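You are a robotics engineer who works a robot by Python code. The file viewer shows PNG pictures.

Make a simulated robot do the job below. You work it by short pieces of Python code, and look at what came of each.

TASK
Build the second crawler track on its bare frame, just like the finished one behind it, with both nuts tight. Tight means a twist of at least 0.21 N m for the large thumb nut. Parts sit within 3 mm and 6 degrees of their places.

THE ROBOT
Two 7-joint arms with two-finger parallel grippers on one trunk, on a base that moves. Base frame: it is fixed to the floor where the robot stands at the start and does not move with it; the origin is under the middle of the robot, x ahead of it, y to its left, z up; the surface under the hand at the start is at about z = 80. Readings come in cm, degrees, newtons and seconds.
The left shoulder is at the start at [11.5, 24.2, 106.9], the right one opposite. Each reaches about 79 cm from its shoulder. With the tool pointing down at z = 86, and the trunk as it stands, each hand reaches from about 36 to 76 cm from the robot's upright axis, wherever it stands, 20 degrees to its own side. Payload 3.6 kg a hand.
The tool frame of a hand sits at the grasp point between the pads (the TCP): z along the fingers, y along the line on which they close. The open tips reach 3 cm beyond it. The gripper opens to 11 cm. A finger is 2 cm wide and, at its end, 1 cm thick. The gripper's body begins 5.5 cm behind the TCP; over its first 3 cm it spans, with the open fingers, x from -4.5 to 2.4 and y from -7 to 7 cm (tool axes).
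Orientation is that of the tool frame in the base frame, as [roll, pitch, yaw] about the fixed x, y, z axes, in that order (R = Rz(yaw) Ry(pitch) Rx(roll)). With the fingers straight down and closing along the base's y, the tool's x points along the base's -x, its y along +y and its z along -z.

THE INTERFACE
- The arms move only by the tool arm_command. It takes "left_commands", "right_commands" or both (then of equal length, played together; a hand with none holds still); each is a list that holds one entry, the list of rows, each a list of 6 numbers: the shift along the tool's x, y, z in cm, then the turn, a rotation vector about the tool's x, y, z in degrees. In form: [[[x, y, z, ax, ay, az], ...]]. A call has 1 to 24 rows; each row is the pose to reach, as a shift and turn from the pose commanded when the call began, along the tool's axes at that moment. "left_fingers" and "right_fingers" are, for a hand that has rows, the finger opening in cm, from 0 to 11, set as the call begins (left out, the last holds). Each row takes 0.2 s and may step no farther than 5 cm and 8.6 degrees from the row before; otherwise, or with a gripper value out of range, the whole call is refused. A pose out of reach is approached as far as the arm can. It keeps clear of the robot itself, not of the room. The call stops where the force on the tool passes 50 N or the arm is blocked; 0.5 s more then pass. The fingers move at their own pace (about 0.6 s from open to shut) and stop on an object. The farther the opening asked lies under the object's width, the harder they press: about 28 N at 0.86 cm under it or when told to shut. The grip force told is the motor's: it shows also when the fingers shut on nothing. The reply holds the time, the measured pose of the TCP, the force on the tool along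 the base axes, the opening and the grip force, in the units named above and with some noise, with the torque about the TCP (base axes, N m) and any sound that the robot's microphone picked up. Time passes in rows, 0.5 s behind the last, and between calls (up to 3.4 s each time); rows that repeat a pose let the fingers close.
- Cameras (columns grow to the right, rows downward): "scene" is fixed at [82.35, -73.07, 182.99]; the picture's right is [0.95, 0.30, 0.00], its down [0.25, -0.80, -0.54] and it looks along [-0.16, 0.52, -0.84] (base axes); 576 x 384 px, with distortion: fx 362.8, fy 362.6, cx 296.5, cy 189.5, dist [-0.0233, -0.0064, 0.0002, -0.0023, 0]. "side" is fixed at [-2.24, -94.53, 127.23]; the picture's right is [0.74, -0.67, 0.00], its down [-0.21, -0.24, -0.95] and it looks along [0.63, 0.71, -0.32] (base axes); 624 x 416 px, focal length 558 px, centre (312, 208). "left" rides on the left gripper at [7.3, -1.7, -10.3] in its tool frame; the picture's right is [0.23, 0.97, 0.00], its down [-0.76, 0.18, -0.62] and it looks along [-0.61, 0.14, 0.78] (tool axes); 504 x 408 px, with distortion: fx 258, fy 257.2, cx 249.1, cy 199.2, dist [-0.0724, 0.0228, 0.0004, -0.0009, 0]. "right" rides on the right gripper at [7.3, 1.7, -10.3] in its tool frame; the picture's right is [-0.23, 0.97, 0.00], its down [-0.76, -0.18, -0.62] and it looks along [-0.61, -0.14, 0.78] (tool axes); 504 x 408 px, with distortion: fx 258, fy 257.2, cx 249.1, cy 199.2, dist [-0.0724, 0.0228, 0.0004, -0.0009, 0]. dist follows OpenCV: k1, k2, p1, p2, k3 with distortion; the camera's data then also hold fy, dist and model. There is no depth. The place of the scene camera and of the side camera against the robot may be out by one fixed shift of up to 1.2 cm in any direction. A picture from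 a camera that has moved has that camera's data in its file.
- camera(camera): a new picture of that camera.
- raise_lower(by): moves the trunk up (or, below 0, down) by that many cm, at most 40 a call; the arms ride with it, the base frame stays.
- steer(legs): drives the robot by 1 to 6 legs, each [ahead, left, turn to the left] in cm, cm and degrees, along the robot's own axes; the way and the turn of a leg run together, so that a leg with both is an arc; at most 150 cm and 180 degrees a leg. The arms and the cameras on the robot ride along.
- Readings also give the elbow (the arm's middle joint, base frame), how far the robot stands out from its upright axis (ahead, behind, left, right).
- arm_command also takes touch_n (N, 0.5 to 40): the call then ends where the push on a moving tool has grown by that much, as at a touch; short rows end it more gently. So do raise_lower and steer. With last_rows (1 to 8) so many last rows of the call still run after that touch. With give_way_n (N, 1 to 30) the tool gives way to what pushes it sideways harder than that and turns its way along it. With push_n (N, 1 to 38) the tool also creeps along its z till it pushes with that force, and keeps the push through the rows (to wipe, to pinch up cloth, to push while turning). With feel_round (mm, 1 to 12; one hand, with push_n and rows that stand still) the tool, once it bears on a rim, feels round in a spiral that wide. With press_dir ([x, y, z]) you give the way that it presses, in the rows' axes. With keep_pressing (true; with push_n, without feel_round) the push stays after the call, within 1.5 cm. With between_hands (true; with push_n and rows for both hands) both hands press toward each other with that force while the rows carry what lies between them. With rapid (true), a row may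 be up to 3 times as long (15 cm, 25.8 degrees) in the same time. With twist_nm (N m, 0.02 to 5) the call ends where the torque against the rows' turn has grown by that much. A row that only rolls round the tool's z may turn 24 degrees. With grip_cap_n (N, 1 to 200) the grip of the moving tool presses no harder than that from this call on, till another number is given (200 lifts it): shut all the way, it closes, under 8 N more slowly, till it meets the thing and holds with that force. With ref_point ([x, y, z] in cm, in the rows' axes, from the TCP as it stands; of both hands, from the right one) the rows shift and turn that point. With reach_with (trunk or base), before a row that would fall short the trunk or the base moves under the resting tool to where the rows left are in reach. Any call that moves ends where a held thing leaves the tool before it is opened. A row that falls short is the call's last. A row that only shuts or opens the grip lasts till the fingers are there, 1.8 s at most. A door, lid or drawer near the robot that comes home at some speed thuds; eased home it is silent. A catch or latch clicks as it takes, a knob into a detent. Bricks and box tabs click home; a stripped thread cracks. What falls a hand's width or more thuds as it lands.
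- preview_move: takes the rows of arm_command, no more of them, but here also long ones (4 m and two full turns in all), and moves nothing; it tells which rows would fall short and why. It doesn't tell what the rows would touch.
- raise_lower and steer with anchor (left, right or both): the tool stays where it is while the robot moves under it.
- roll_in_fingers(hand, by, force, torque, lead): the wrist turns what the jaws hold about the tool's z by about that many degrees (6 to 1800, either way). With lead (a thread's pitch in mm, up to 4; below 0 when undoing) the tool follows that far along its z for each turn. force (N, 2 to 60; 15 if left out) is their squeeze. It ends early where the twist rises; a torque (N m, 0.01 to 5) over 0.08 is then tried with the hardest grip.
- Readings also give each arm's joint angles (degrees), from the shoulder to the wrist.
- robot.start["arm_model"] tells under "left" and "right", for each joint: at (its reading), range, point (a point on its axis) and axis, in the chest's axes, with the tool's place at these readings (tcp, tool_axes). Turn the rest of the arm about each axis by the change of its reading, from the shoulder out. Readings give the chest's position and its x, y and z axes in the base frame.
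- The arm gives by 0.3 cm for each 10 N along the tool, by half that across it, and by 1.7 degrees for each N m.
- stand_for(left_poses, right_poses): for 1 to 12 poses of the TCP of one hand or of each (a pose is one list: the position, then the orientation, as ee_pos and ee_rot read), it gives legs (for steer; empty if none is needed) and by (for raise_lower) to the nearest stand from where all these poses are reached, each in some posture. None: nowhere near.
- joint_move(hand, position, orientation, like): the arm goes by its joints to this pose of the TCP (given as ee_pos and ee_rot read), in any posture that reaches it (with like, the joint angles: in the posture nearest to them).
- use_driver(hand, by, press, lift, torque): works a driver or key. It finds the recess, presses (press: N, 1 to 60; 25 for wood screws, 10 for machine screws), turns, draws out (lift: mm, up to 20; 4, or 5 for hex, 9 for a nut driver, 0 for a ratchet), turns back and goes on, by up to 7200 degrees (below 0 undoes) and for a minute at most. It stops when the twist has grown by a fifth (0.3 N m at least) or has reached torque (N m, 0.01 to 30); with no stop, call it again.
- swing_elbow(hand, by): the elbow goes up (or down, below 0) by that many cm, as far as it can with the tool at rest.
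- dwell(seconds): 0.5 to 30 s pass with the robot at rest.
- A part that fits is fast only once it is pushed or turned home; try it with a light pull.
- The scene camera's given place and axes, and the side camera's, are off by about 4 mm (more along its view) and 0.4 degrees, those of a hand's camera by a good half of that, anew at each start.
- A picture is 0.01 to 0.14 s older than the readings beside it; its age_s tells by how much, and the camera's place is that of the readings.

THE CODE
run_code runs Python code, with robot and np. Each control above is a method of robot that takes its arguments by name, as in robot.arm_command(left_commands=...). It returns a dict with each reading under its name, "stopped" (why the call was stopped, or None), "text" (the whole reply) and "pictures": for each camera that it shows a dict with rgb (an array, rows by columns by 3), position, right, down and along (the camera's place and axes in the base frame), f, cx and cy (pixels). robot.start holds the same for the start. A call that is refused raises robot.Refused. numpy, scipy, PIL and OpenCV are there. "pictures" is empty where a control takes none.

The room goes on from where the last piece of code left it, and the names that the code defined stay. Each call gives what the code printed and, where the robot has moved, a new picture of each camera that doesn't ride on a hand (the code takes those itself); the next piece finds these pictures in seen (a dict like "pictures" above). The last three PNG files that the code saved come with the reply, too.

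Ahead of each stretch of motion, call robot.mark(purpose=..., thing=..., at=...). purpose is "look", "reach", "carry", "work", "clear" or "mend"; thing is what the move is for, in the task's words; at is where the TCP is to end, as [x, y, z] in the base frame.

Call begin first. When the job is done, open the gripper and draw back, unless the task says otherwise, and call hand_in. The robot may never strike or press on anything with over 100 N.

Request:
begin()

```text
The code runs in /workdir/runs/start0.
time: 0.0
left_ee_pos: [44.99, 32.5, 106.11]
left_ee_rot: [180.0, 0.0, -179.9]
left_force: [0.7, -0.6, -0.5]
left_torque: [0.01, 0.0, -0.02]
left_gripper_width: 11.0
left_grip_force: 0.1
left_joint angles: [140.8, 64.5, -98.2, 110.6, 163.9, -135.8, 99.4]
left_elbow: [24.96, 50.98, 115.8]
right_ee_pos: [40.5, -7.51, 115.42]
right_ee_rot: [-179.9, -0.1, -180.0]
right_force: [-0.1, -0.4, 0.0]
right_torque: [0.01, 0.0, -0.01]
right_gripper_width: 11.0
right_grip_force: 0.1
right_joint angles: [149.2, 24.8, -90.0, 99.4, -91.3, 125.3, -145.3]
right_elbow: [33.0, -34.45, 127.27]
trunk travel left (down, up): [-18.7, 57.6]
robot x, y, heading: [0.32, -0.11, -0.0]
stands out: [50.4, 27.2, 58.0, 40.3]
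chest position: [9.58, 0.05, 107.37]
chest axes: [[0.9637, 0.0, -0.2669], [0.0, 1.0, -0.0001], [0.2669, 0.0001, 0.9637]]
at 0 s; pictures: scene, side
```

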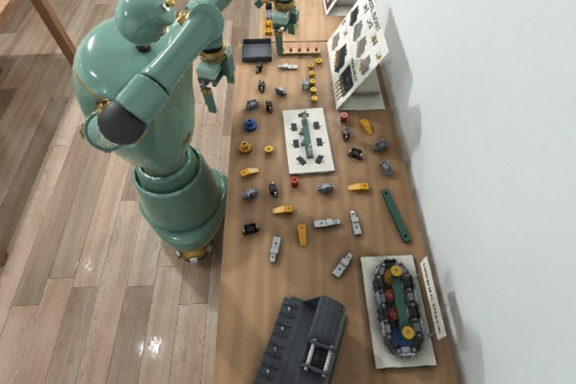

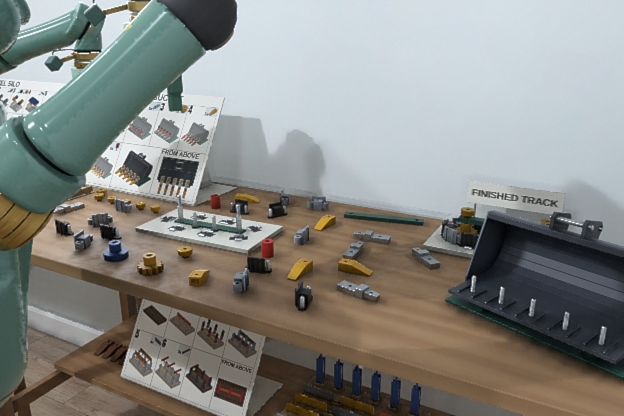

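```python
import numpy as np, cv2
from PIL import Image
print(robot.start.keys())
P=robot.start['pictures']
for k,v in P.items():
    print(k,{a:(b if a!='rgb' else b.shape) for a,b in v.items()})
def save(rgb,name,s=2,box=None):
    im=Image.fromarray(rgb)
    if box: im=im.crop(box)
    im=im.resize((int(im.width*s),int(im.height*s)),Image.LANCZOS)
    im.save(name)
L0=robot.camera(camera='left'); R0=robot.camera(camera='right')
print(L0['text'])
save(P['scene']['rgb'],'scene.png',4,(200,20,480,384))
save(L0['pictures']['left']['rgb'],'l.png',2)
save(R0['pictures']['right']['rgb'],'r.png',2)
print(robot.start['arm_model'])
```

```text
dict_keys(['stopped', 'text', 'time', 'left_ee_pos', 'left_ee_rot', 'left_force', 'left_torque', 'left_gripper_width', 'left_grip_force', 'left_joint angles', 'left_elbow', 'right_ee_pos', 'right_ee_rot', 'right_force', 'right_torque', 'right_gripper_width', 'right_grip_force', 'right_joint angles', 'right_elbow', 'trunk travel left (down, up)', 'robot x, y, heading', 'stands out', 'chest position', 'chest axes', 'pictures', 'arm_model'])
scene {'position': array([ 82.35, -73.07, 182.99]), 'right': array([0.9537, 0.3007, 0.    ]), 'down': array([ 0.2531, -0.8028, -0.5399]), 'along': array([-0.1623,  0.515 , -0.8417]), 'f': 362.8, 'cx': 296.5, 'cy': 189.5, 'fy': 362.6, 'dist': array([-0.0233, -0.0064,  0.0002, -0.0023,  0.    ]), 'model': 'radial', 'age_s': 0.104, 'rgb': (384, 576, 3)}
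right {'position': array([ 33.27,  -5.94, 125.75]), 'right': array([ 2.272e-01,  9.738e-01, -9.000e-04]), 'down': array([ 0.7626, -0.1773,  0.6221]), 'along': array([ 0.6057, -0.142 , -0.7829]), 'f': 258.0, 'cx': 249.1, 'cy': 199.2, 'fy': 257.2, 'dist': array([-0.0724,  0.0228,  0.0004, -0.0009,  0.    ]), 'model': 'radial', 'age_s': 0.045, 'rgb': (408, 504, 3)}
left {'position': array([ 37.76,  30.86, 116.39]), 'right': array([-2.282e-01,  9.736e-01, -8.000e-04]), 'down': array([0.7619, 0.1791, 0.6225]), 'along': array([ 0.6061,  0.1414, -0.7827]), 'f': 258.0, 'cx': 249.1, 'cy': 199.2, 'fy': 257.2, 'dist': array([-0.0724,  0.0228,  0.0004, -0.0009,  0.    ]), 'model': 'radial', 'age_s': 0.02, 'rgb': (408, 504, 3)}
side {'position': array([ -2.24, -94.53, 127.23]), 'right': array([ 0.7449, -0.6671,  0.    ]), 'down': array([-0.2136, -0.2385, -0.9474]), 'along': array([ 0.632 ,  0.7057, -0.3202]), 'f': 558.3, 'cx': 312.0, 'cy': 208.0, 'age_s': 0.093, 'rgb': (416, 624, 3)}
taken
{'left': {'at': [140.76, 64.52, -98.19, 110.6, 163.86, -135.77, 99.36], 'range': [[-66.0, 170.0], [-23.0, 147.0], [-147.0, 147.0], [2.0, 144.0], [-164.0, 164.0], [-164.0, 164.0], [-172.0, 172.0]], 'point': [[1.93, 17.36, 0.02], [1.93, 24.16, 0.02], [4.47, 32.61, 3.14], [12.38, 51.08, 12.18], [18.76, 46.51, 17.82], [29.26, 32.48, 26.56], [30.73, 32.48, 21.26]], 'axis': [[0.0, -1.0, -0.0001], [-0.7749, -0.0001, 0.6321], [-0.2719, -0.9027, -0.3335], [0.6857, 0.0614, -0.7253], [-0.5363, 0.7163, -0.4464], [-0.9571, 0.1399, 0.2538], [-0.267, -0.0001, 0.9637]], 'slides': [False, False, False, False, False, False, False], 'tcp': [34.33, 32.48, 8.25], 'tool_axes': [[-0.9637, -0.0011, -0.267], [-0.0011, 1.0, -0.0002], [0.267, 0.0001, -0.9637]]}, 'right': {'at': [149.17, 24.77, -89.98, 99.41, -91.34, 125.32,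 -145.27], 'range': [[-66.0, 170.0], [-23.0, 147.0], [-147.0, 147.0], [2.0, 144.0], [-164.0, 164.0], [-164.0, 164.0], [-172.0, 172.0]], 'point': [[1.93, -17.38, 0.01], [1.93, -24.18, 0.01], [6.28, -28.11, 7.31], [17.06, -34.61, 25.39], [19.74, -26.5, 29.91], [22.39, -7.61, 34.37], [23.86, -7.61, 29.07]], 'axis': [[0.0, -1.0, -0.0001], [0.859, 0.0001, -0.512], [0.4649, -0.419, 0.7799], [-0.8591, -0.0005, 0.5118], [0.1352, 0.9643, 0.2278], [-0.3424, 0.7116, -0.6135], [0.2665, 0.0002, -0.9638]], 'slides': [False, False, False, False, False, False, False], 'tcp': [27.46, -7.61, 16.06], 'tool_axes': [[-0.9638, -0.0003, -0.2665], [-0.0004, 1.0, 0.0001], [0.2665, 0.0002, -0.9638]]}}
at 0 s; pictures: scene.png, l.png, r.png
```

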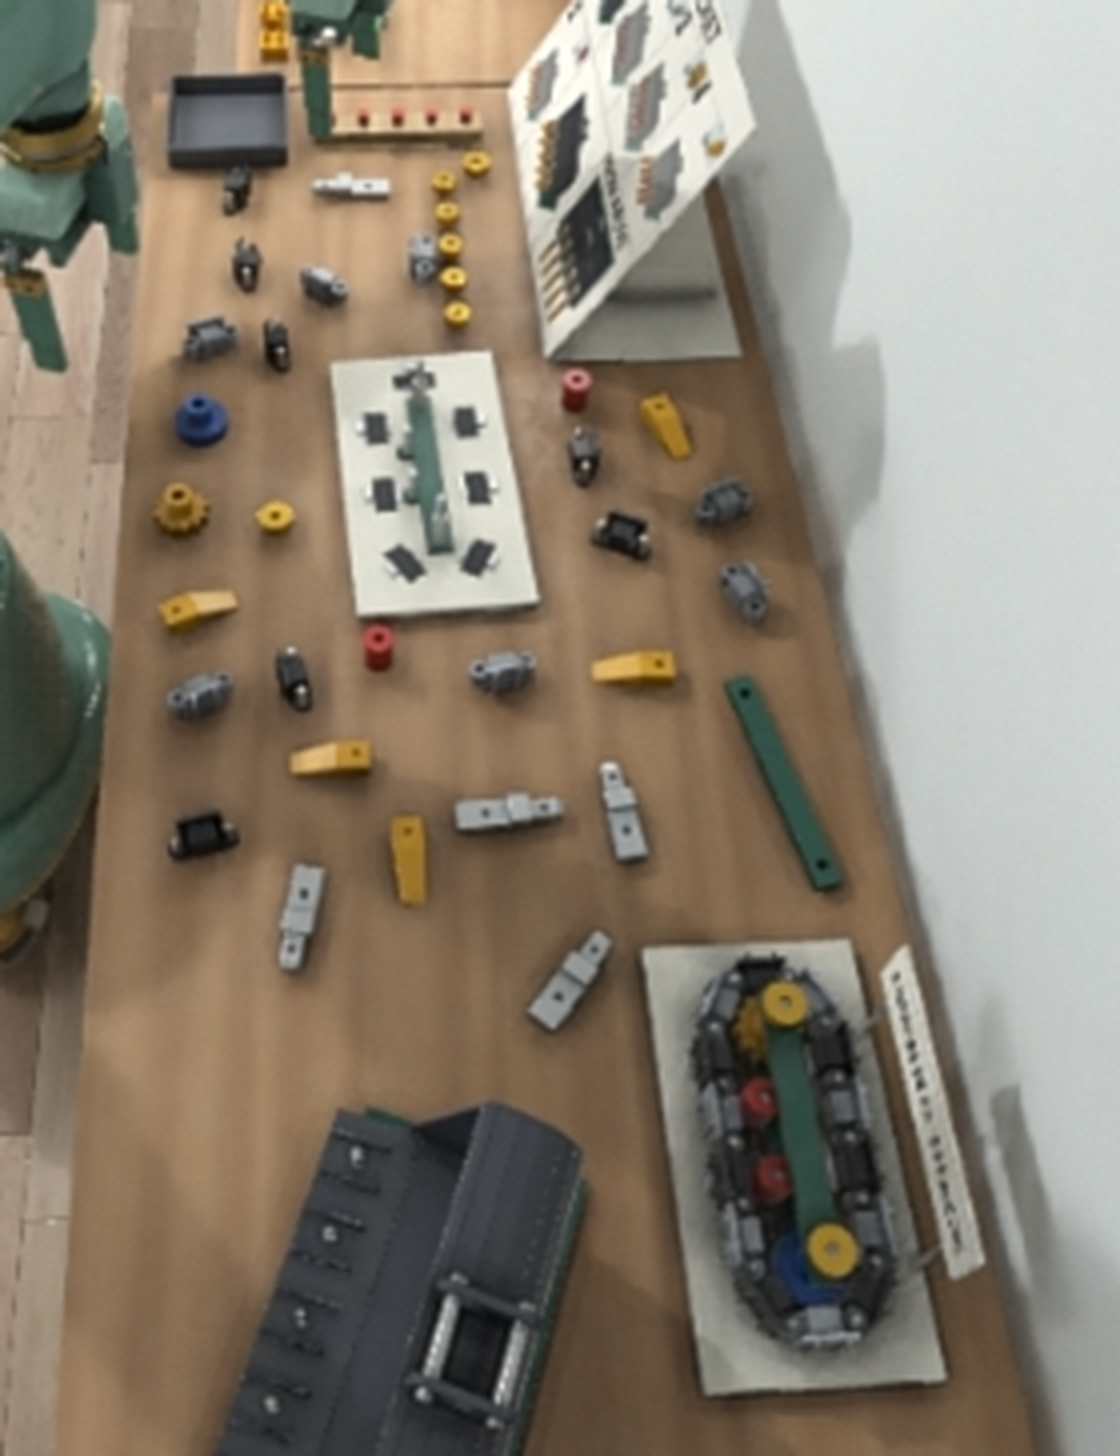

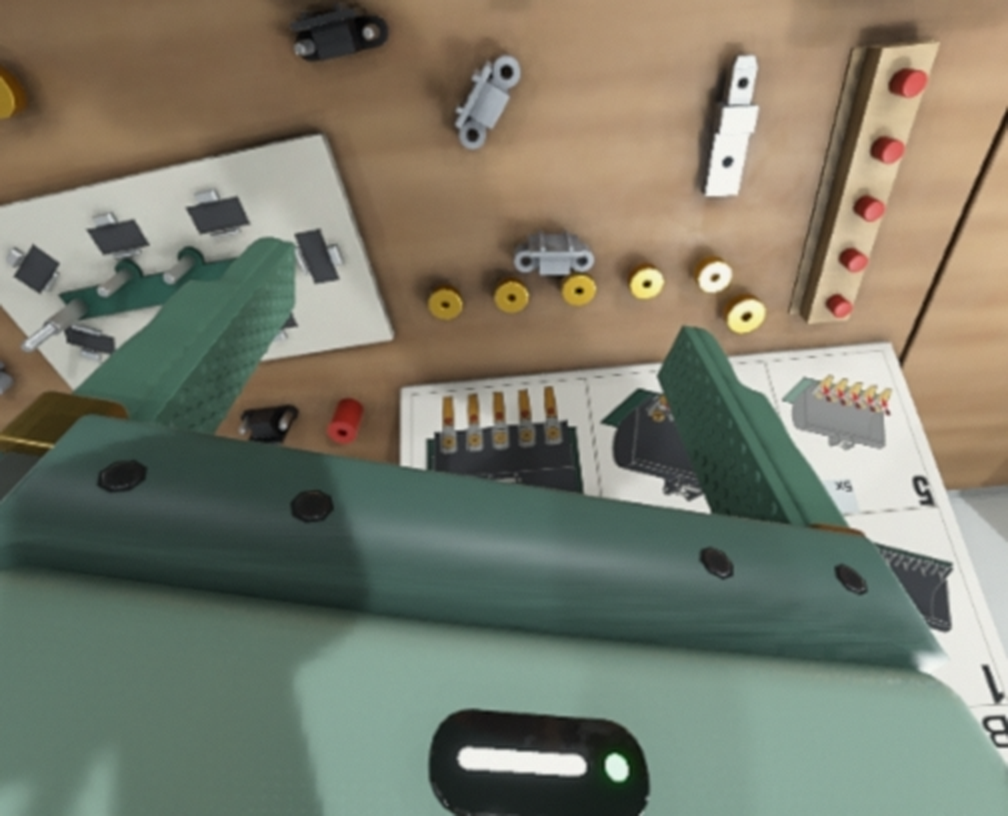

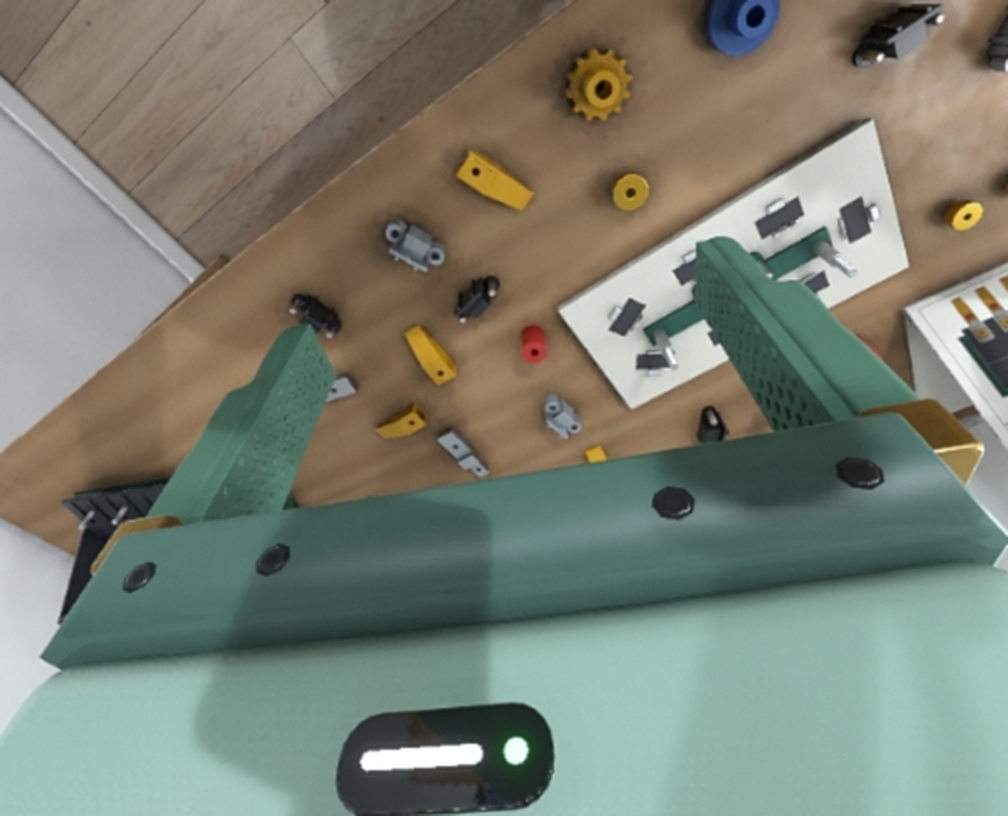

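```python
from scipy.spatial.transform import Rotation as Rot
def K_of(c):
    return np.array([[c['f'],0,c['cx']],[0,c.get('fy',c['f']),c['cy']],[0,0,1.]]), np.array(c.get('dist',np.zeros(5)),float)
def Rc(c): return np.array([c['right'],c['down'],c['along']],float)
def proj(c,X):
    X=np.asarray(X,float); sh=X.shape[:-1]; X=X.reshape(-1,3)
    p=(X-c['position'])@Rc(c).T
    K,d=K_of(c); x=p[:,0]/p[:,2]; y=p[:,1]/p[:,2]; r2=x*x+y*y
    k1,k2,p1,p2,k3=d
    rad=1+k1*r2+k2*r2**2+k3*r2**3
    xd=x*rad+2*p1*x*y+p2*(r2+2*x*x); yd=y*rad+p1*(r2+2*y*y)+2*p2*x*y
    u=K[0,0]*xd+K[0,2]; v=K[1,1]*yd+K[1,2]
    bad=(p[:,2]<0.1)|(r2>2.6)
    u[bad]=-1000; v[bad]=-1000
    return np.stack([u,v],-1).reshape(sh+(2,))
def ray(c,uv):
    K,d=K_of(c)
    n=cv2.undistortPointsIter(np.array(uv,float).reshape(-1,1,2),K,d,None,None,(cv2.TERM_CRITERIA_COUNT,50,0)).reshape(-1,2)
    r=np.c_[n,np.ones(len(n))]@Rc(c)
    return r/np.linalg.norm(r,axis=1,keepdims=True)
def bp(c,uv,z):
    r=ray(c,uv); t=(z-c['position'][2])/r[:,2]
    o=c['position']+r*t[:,None]
    return o[0] if np.ndim(uv)==1 else o
def tri(obs):
    A=np.zeros((3,3)); b=np.zeros(3)
    for c,uv in obs:
        r=ray(c,uv)[0]; M=np.eye(3)-np.outer(r,r); A+=M; b+=M@c['position']
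    X=np.linalg.solve(A,b)
    return X,[np.round(proj(c,X)-uv,1) for c,uv in obs]
def ortho(c,x0,x1,y0,y1,z,ppc=20,grid=5,name=None):
    # picture: up=+x, left=+y
    xs=np.arange(x1,x0,-1/ppc); ys=np.arange(y1,y0,-1/ppc)
    X,Y=np.meshgrid(xs,ys,indexing='ij')
    uv=proj(c,np.stack([X,Y,np.full_like(X,z)],-1)).astype(np.float32)
    im=cv2.remap(c['rgb'],uv[...,0],uv[...,1],cv2.INTER_CUBIC)
    if grid:
        for x in np.arange(np.ceil(x0/grid)*grid,x1,grid):
            r=int(round((x1-x)*ppc)); cv2.putText(im,'%g'%x,(2,r+4),0,0.45,(0,255,255),1)
            for y in np.arange(np.ceil(y0/grid)*grid,y1,grid):
                q=int(round((y1-y)*ppc)); cv2.drawMarker(im,(q,r),(0,255,255),cv2.MARKER_CROSS,5,1)
        for y in np.arange(np.ceil(y0/grid)*grid,y1,grid):
            q=int(round((y1-y)*ppc)); cv2.putText(im,'%g'%y,(q-8,12),0,0.45,(0,255,255),1)
    if name: Image.fromarray(im).save(name)
    return im
cS=P['scene']; cD=P['side']; cL0=L0['pictures']['left']; cR0=R0['pictures']['right']
ortho(cS,25,100,-80,55,81,10,5,'o1.png')
save(cD['rgb'],'side.png',4,(40,170,360,330))
save(cD['rgb'],'side2.png',5,(330,160,624,330))
```

```text
at 0 s; pictures: o1.png, side.png, side2.png
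```

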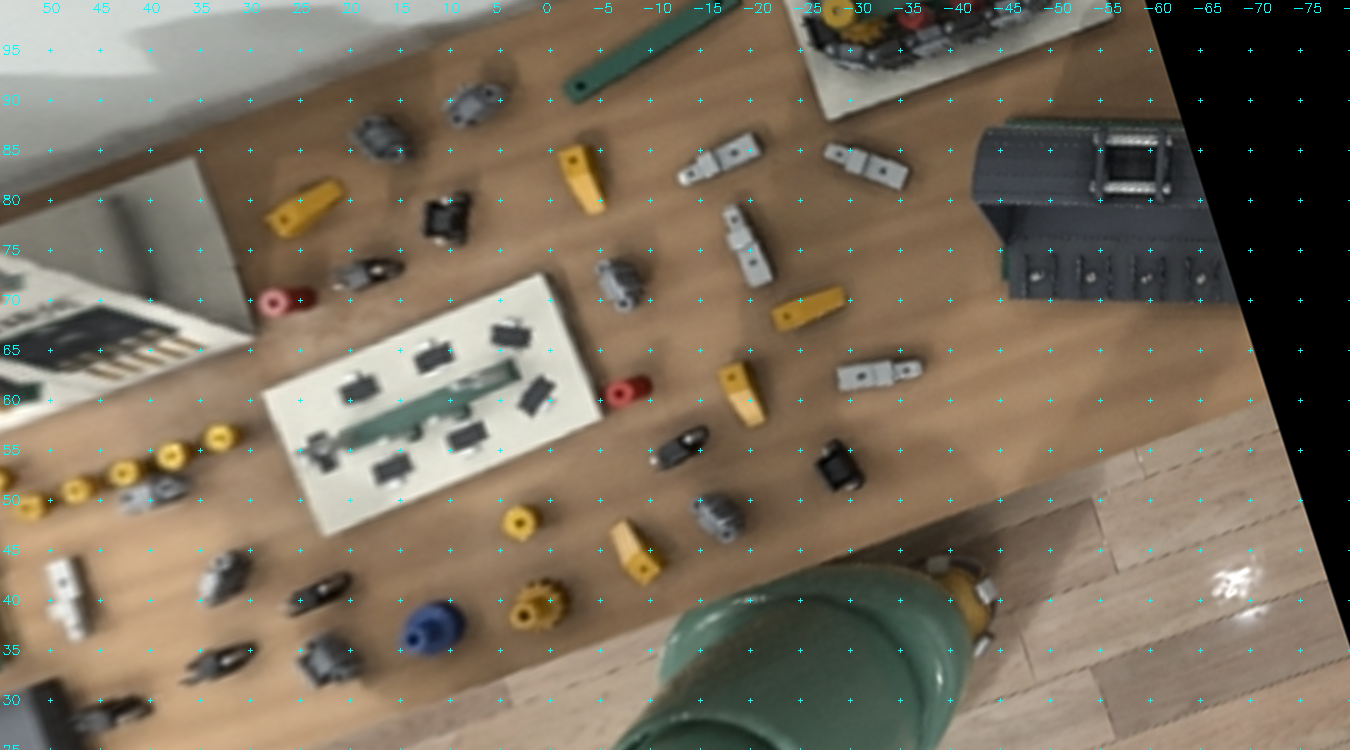

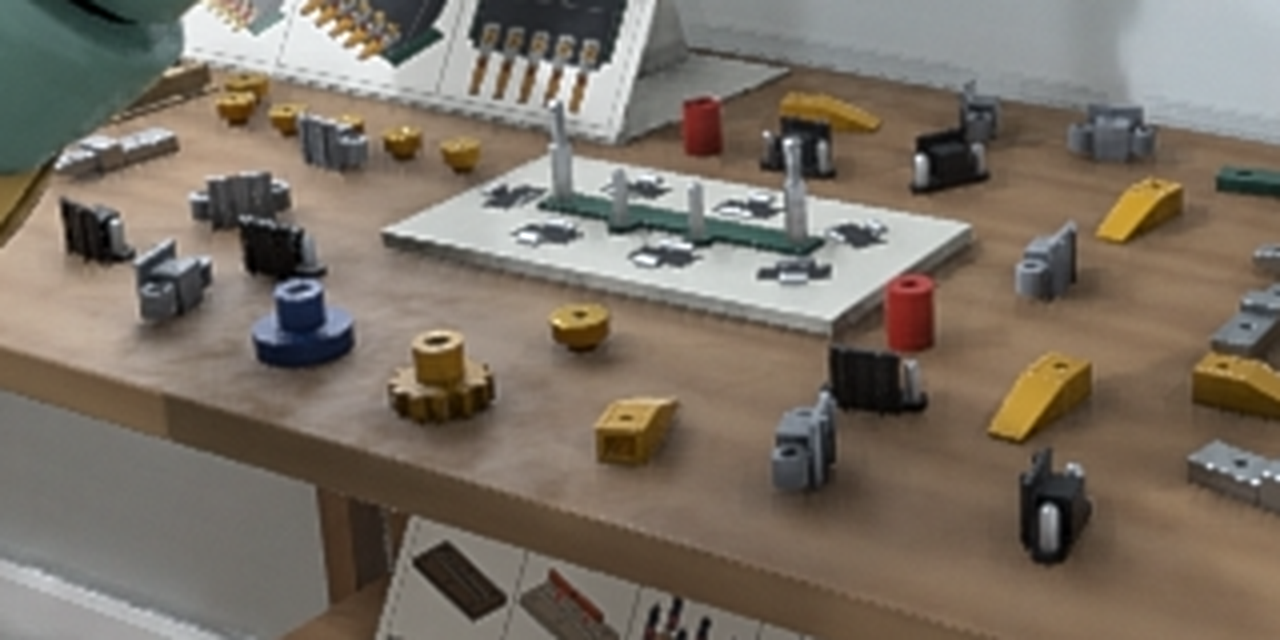

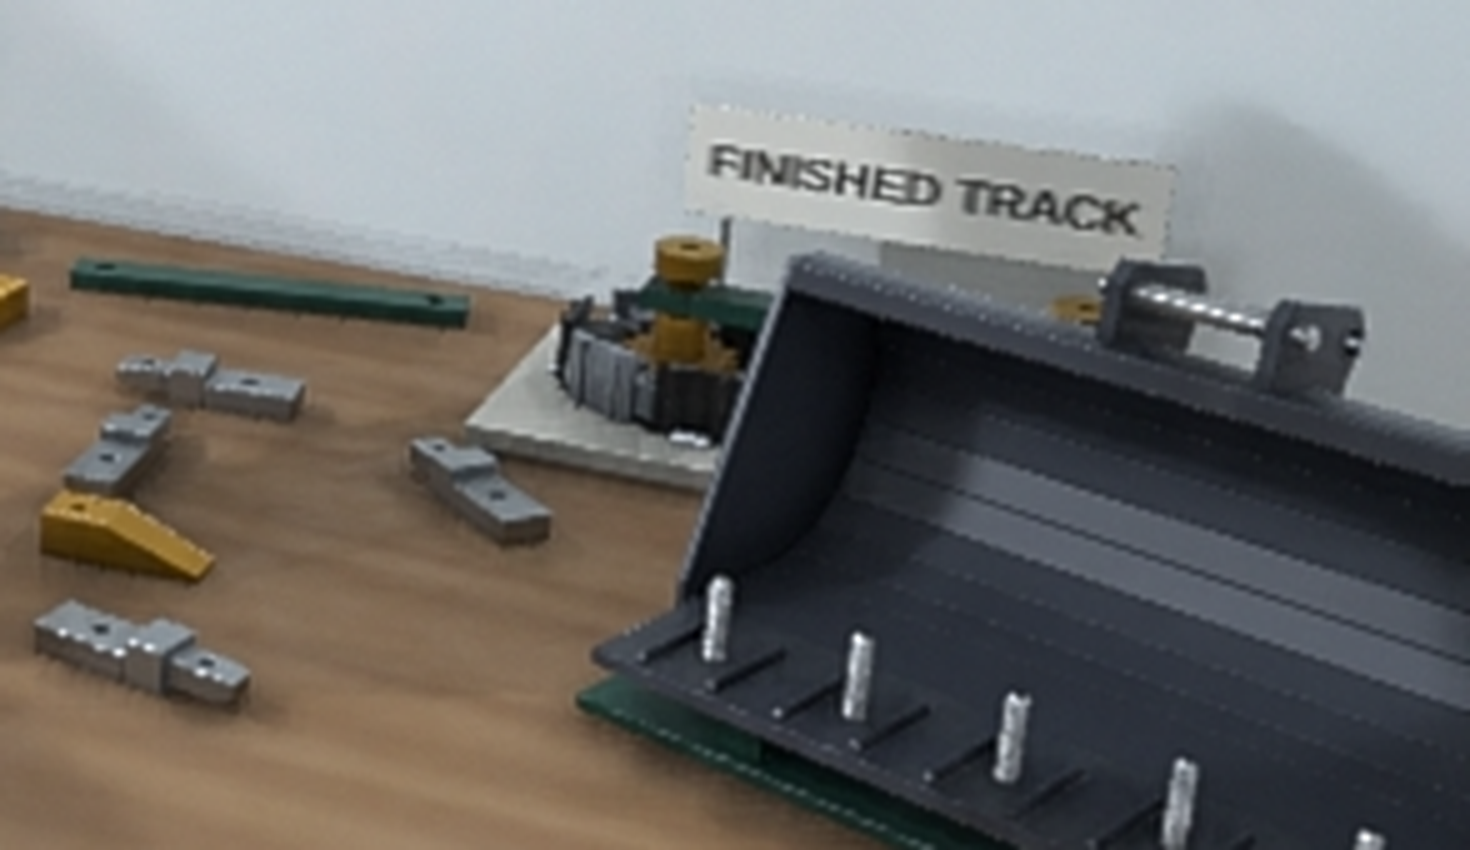

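```python
def shot(cam,n=1):
    ims=[]
    for i in range(n):
        r=robot.camera(camera=cam); c=r['pictures'][cam]; ims.append(c['rgb'].astype(float))
    c=dict(c); c['rgb']=np.clip(np.mean(ims,0)+.5,0,255).astype(np.uint8)
    return c
cS=shot('scene',8); cD=shot('side',8); cL0=shot('left',6); cR0=shot('right',6)
def gam(rgb,g=0.65): return (255*(rgb/255.)**g).astype(np.uint8)
save(gam(cS['rgb']),'a.png',9,(350,245,460,375))
save(gam(cS['rgb']),'b.png',10,(275,100,345,180))
save(gam(cD['rgb']),'c.png',8,(125,185,295,260))
```

```text
at 0 s; pictures: a.png, b.png, c.png
```

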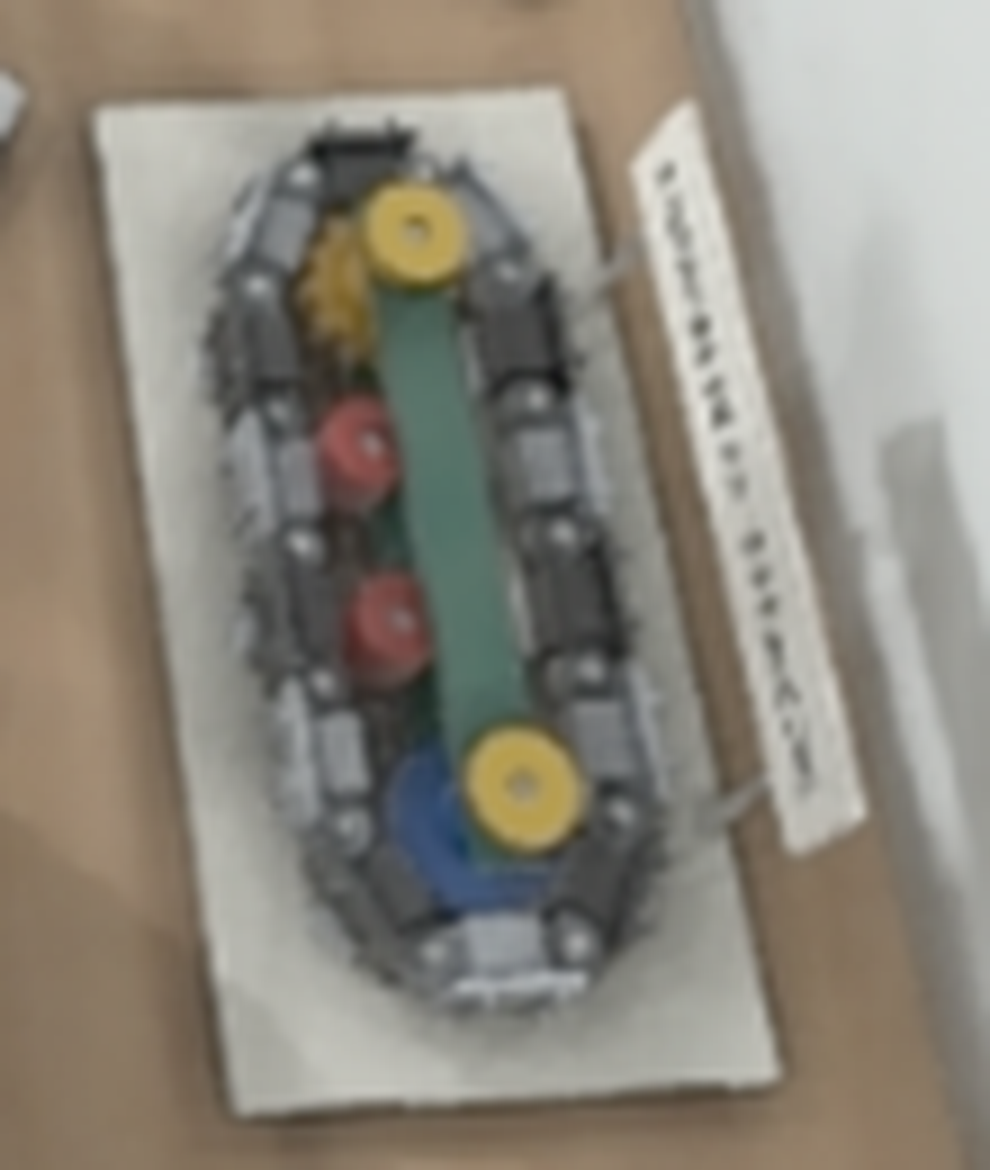

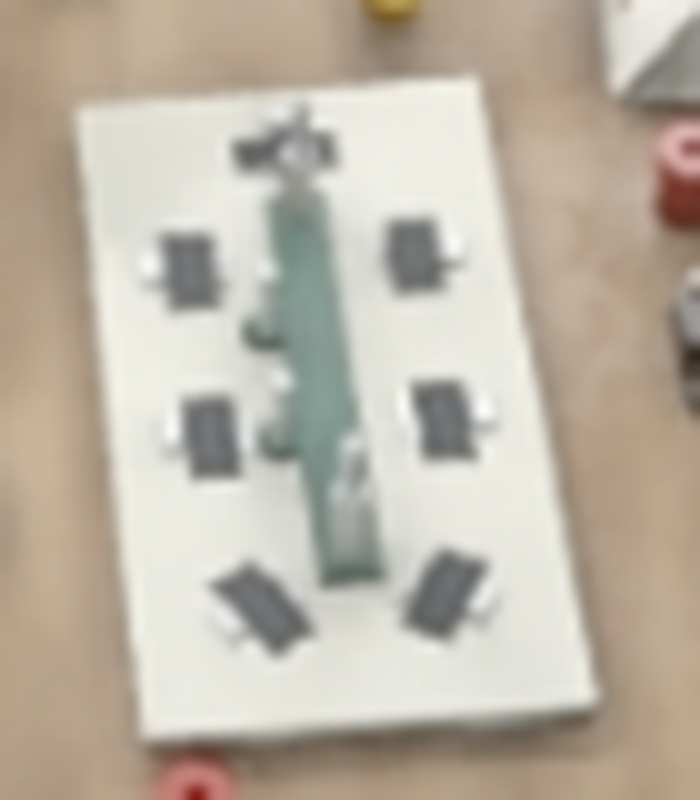

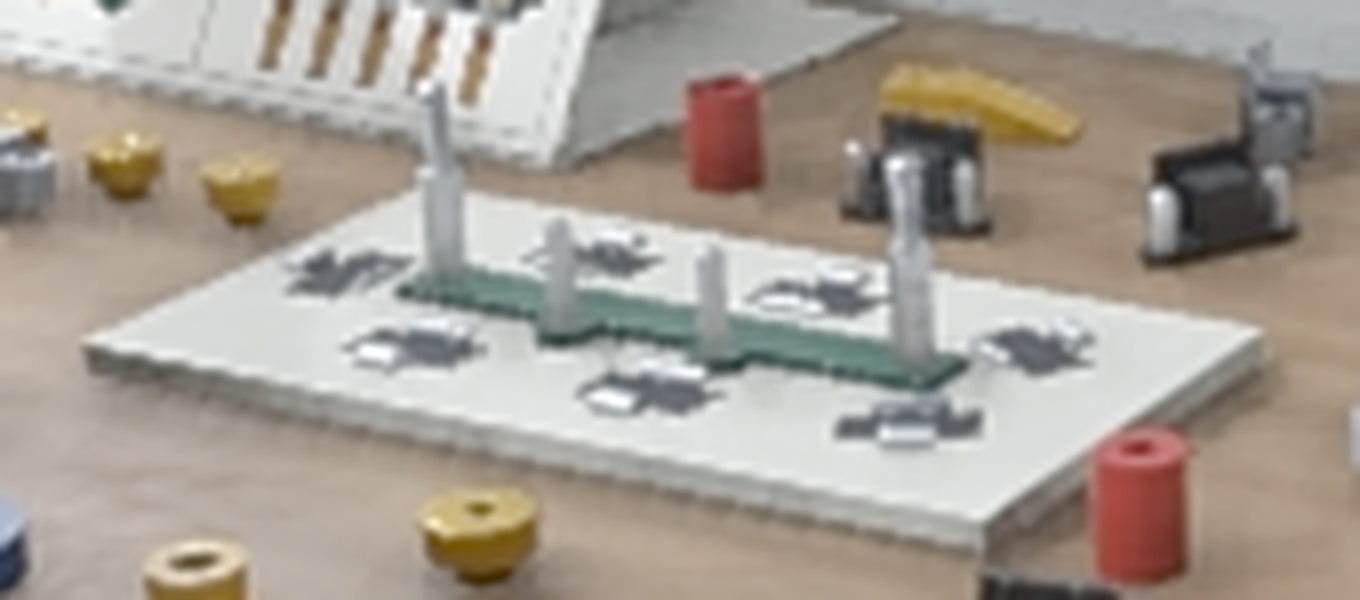

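```python
def crop(c,box,s,name=None,g=0.7,tick=10):
    im=Image.fromarray(gam(c['rgb'],g)).crop(box); im=im.resize((im.width*s,im.height*s),Image.BICUBIC)
    a=np.array(im)
    if tick:
        for u in range((box[0]//tick+1)*tick,box[2],tick):
            q=int((u-box[0]+.5)*s); cv2.line(a,(q,0),(q,6),(0,255,255),1); cv2.putText(a,str(u),(q-12,18),0,.4,(0,255,255),1)
        for v in range((box[1]//tick+1)*tick,box[3],tick):
            q=int((v-box[1]+.5)*s); cv2.line(a,(0,q),(6,q),(0,255,255),1); cv2.putText(a,str(v),(8,q+4),0,.4,(0,255,255),1)
    if name: Image.fromarray(a).save(name)
    return a
crop(cL0,(0,55,210,205),6,'a.png'); crop(cR0,(270,50,470,215),6,'b.png'); crop(cL0,(135,0,400,175),5,'c.png')
print(tri([(cL0,(160.7,67)),(cR0,(435.7,59.3))]),tri([(cL0,(196.2,169.8)),(cR0,(453.3,133.7))]))
```

```text
(array([46.73125425, 21.5037992 , 81.12652144]), [array([ 0.1, -0.5]), array([-0. ,  0.4])]) (array([61.11157634, 27.57321072, 81.06353213]), [array([ 0. , -0.3]), array([0. , 0.2])])
at 0 s; pictures: a.png, b.png, c.png
```

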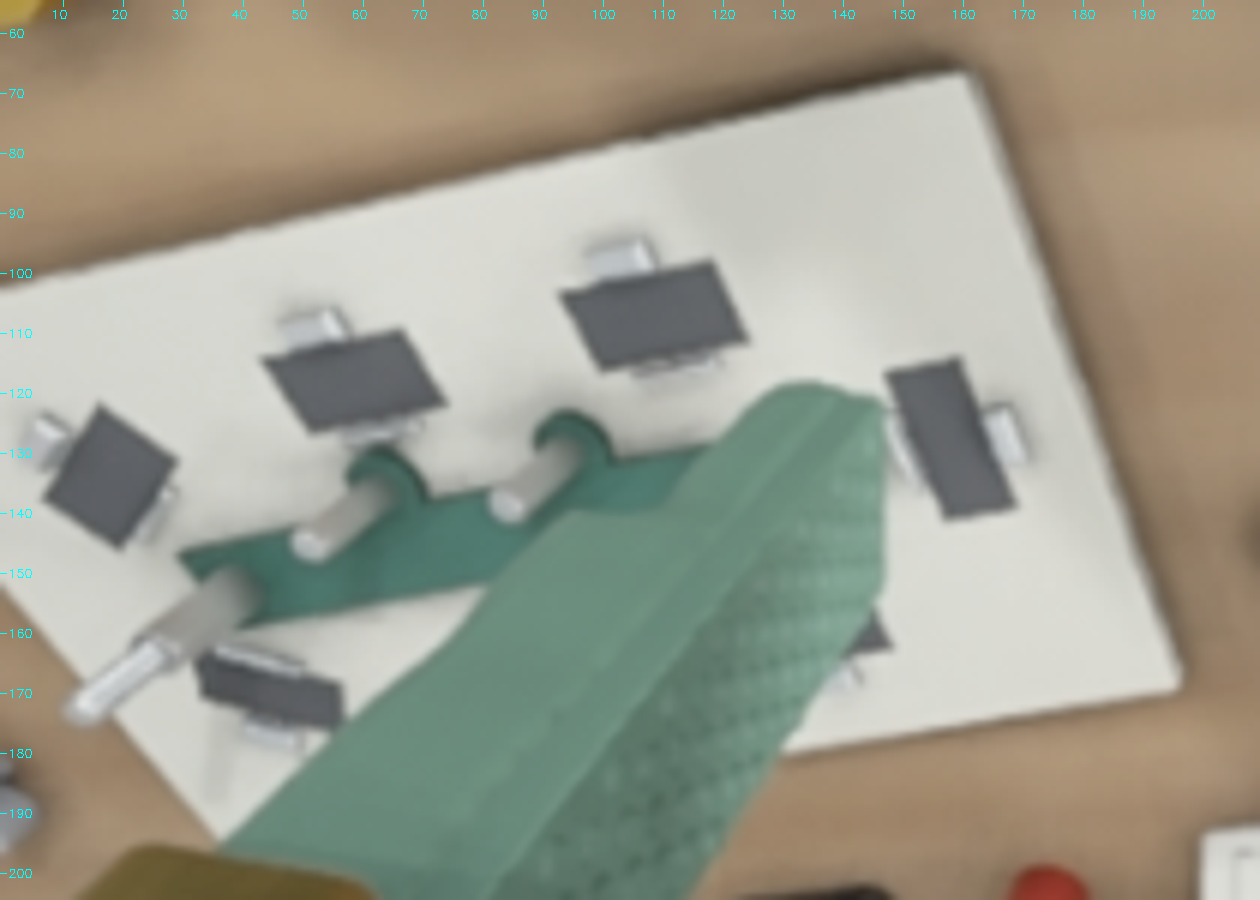

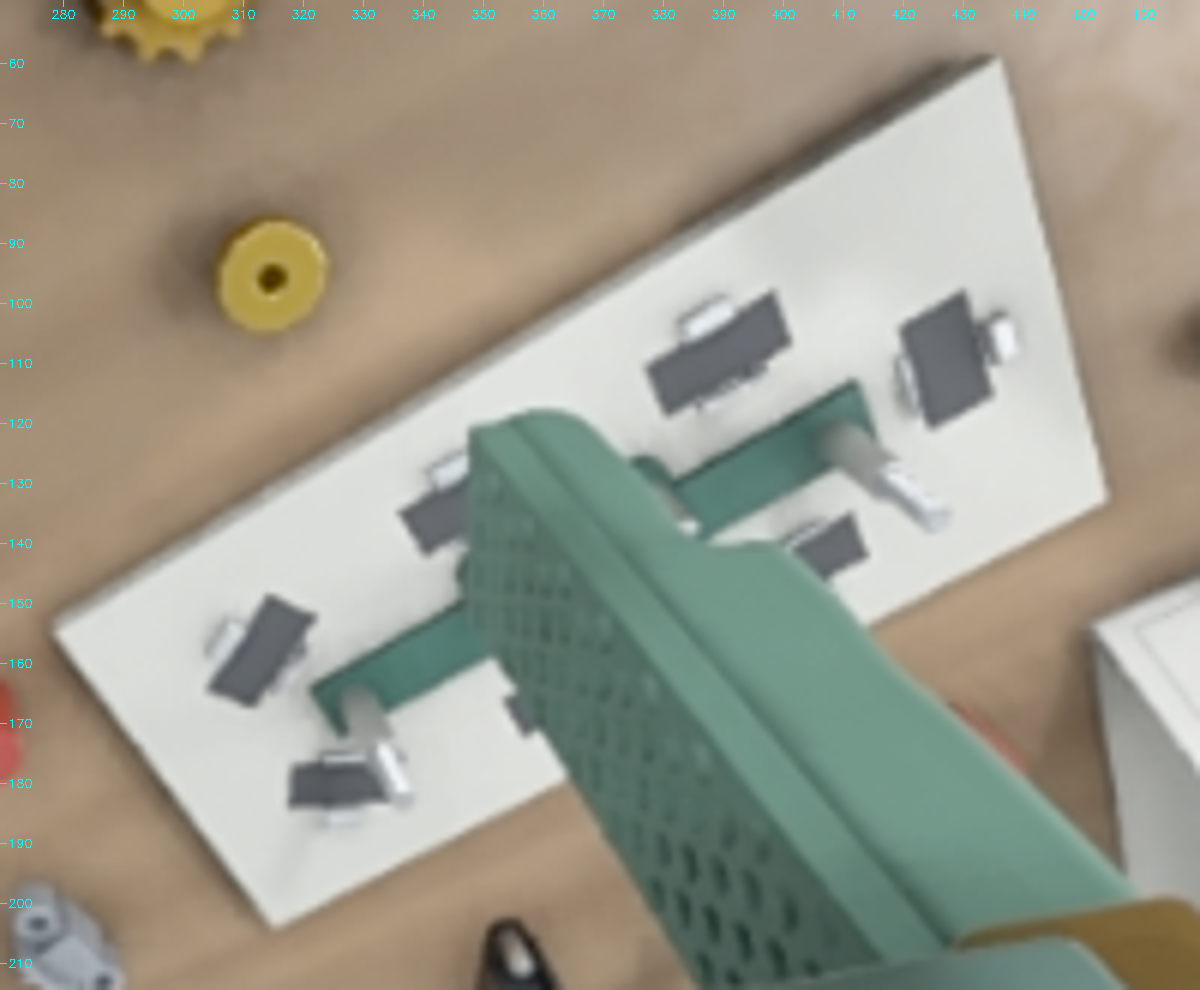

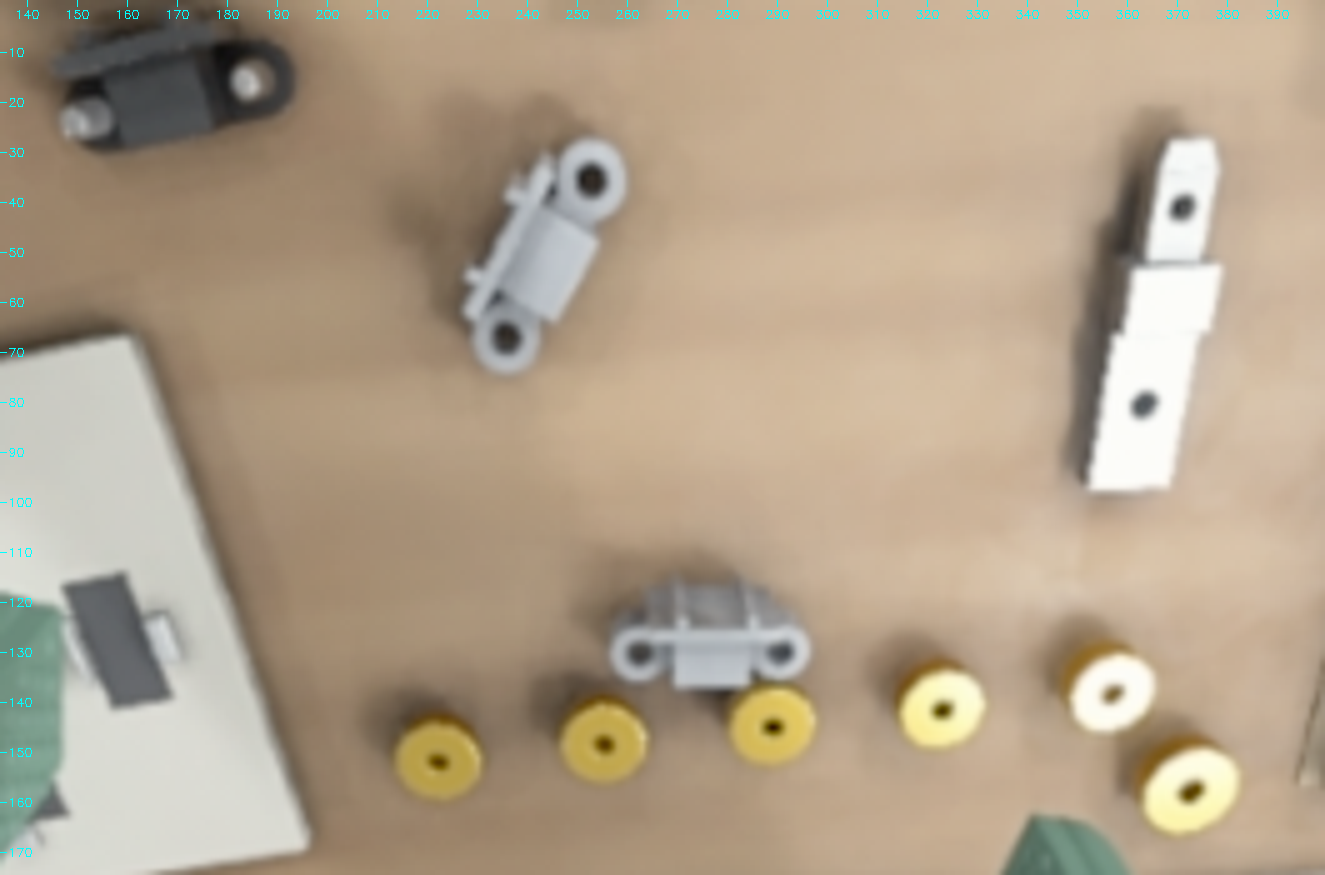

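```python
def ortho2(c,o,ang,a0,a1,b0,b1,z,ppc=40,grid=1,name=None,g=0.7,lab=2):
    # local a axis at angle ang (picture up), local b axis = a turned +90 (picture left)
    A=np.array([np.cos(np.radians(ang)),np.sin(np.radians(ang))]); B=np.array([-A[1],A[0]])
    as_=a1-np.arange(int(round((a1-a0)*ppc)))/ppc; bs=b1-np.arange(int(round((b1-b0)*ppc)))/ppc
    a,b=np.meshgrid(as_,bs,indexing='ij')
    X=o[0]+a*A[0]+b*B[0]; Y=o[1]+a*A[1]+b*B[1]
    uv=proj(c,np.stack([X,Y,np.full_like(X,z)],-1)).astype(np.float32)
    im=cv2.remap(gam(c['rgb'],g),uv[...,0],uv[...,1],cv2.INTER_CUBIC)
    if grid:
        for x in np.arange(np.ceil(a0/grid)*grid,a1,grid):
            r=int(round((a1-x)*ppc))
            if abs(x/lab-round(x/lab))<1e-6: cv2.putText(im,'%g'%x,(2,r+4),0,0.45,(255,0,255),1)
            for y in np.arange(np.ceil(b0/grid)*grid,b1,grid):
                q=int(round((b1-y)*ppc)); cv2.circle(im,(q,r),1,(255,0,255),-1)
        for y in np.arange(np.ceil(b0/grid)*grid,b1,grid):
            q=int(round((b1-y)*ppc))
            if abs(y/lab-round(y/lab))<1e-6: cv2.putText(im,'%g'%y,(q-8,12),0,0.45,(255,0,255),1)
    if name: Image.fromarray(im).save(name)
    return im
cs=bp(cR0,[(435.8,59.2),(453.7,132.3),(315.3,204),(278.3,154.7)],81.1); print(cs, cs.mean(0))
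for i in range(4):
    d=cs[(i+1)%4]-cs[i]; print(np.linalg.norm(d),np.degrees(np.arctan2(d[1],d[0])))
O=cs.mean(0)[:2]; ANG=23
ortho2(cR0,O,ANG,-9,9,-16,16,81.1,name='a.png');ortho2(cL0,O,ANG,-9,9,-16,16,81.1,name='b.png');ortho2(cS,O,ANG,-9,9,-16,16,81.1,name='c.png')
```

```text
[[46.66970648 21.52723198 81.1       ]
 [60.75220913 27.53390142 81.1       ]
 [72.54462867  0.18952334 81.1       ]
 [58.28069216 -5.96940965 81.1       ]] [59.56180911 10.82031177 81.1       ]
15.310028038947893 23.099907187293322
29.778787276989565 -66.67160244243058
15.5368059853929 -156.64610809896217
29.847617817751 112.89283745295404
at 0 s; pictures: a.png, b.png, c.png
```

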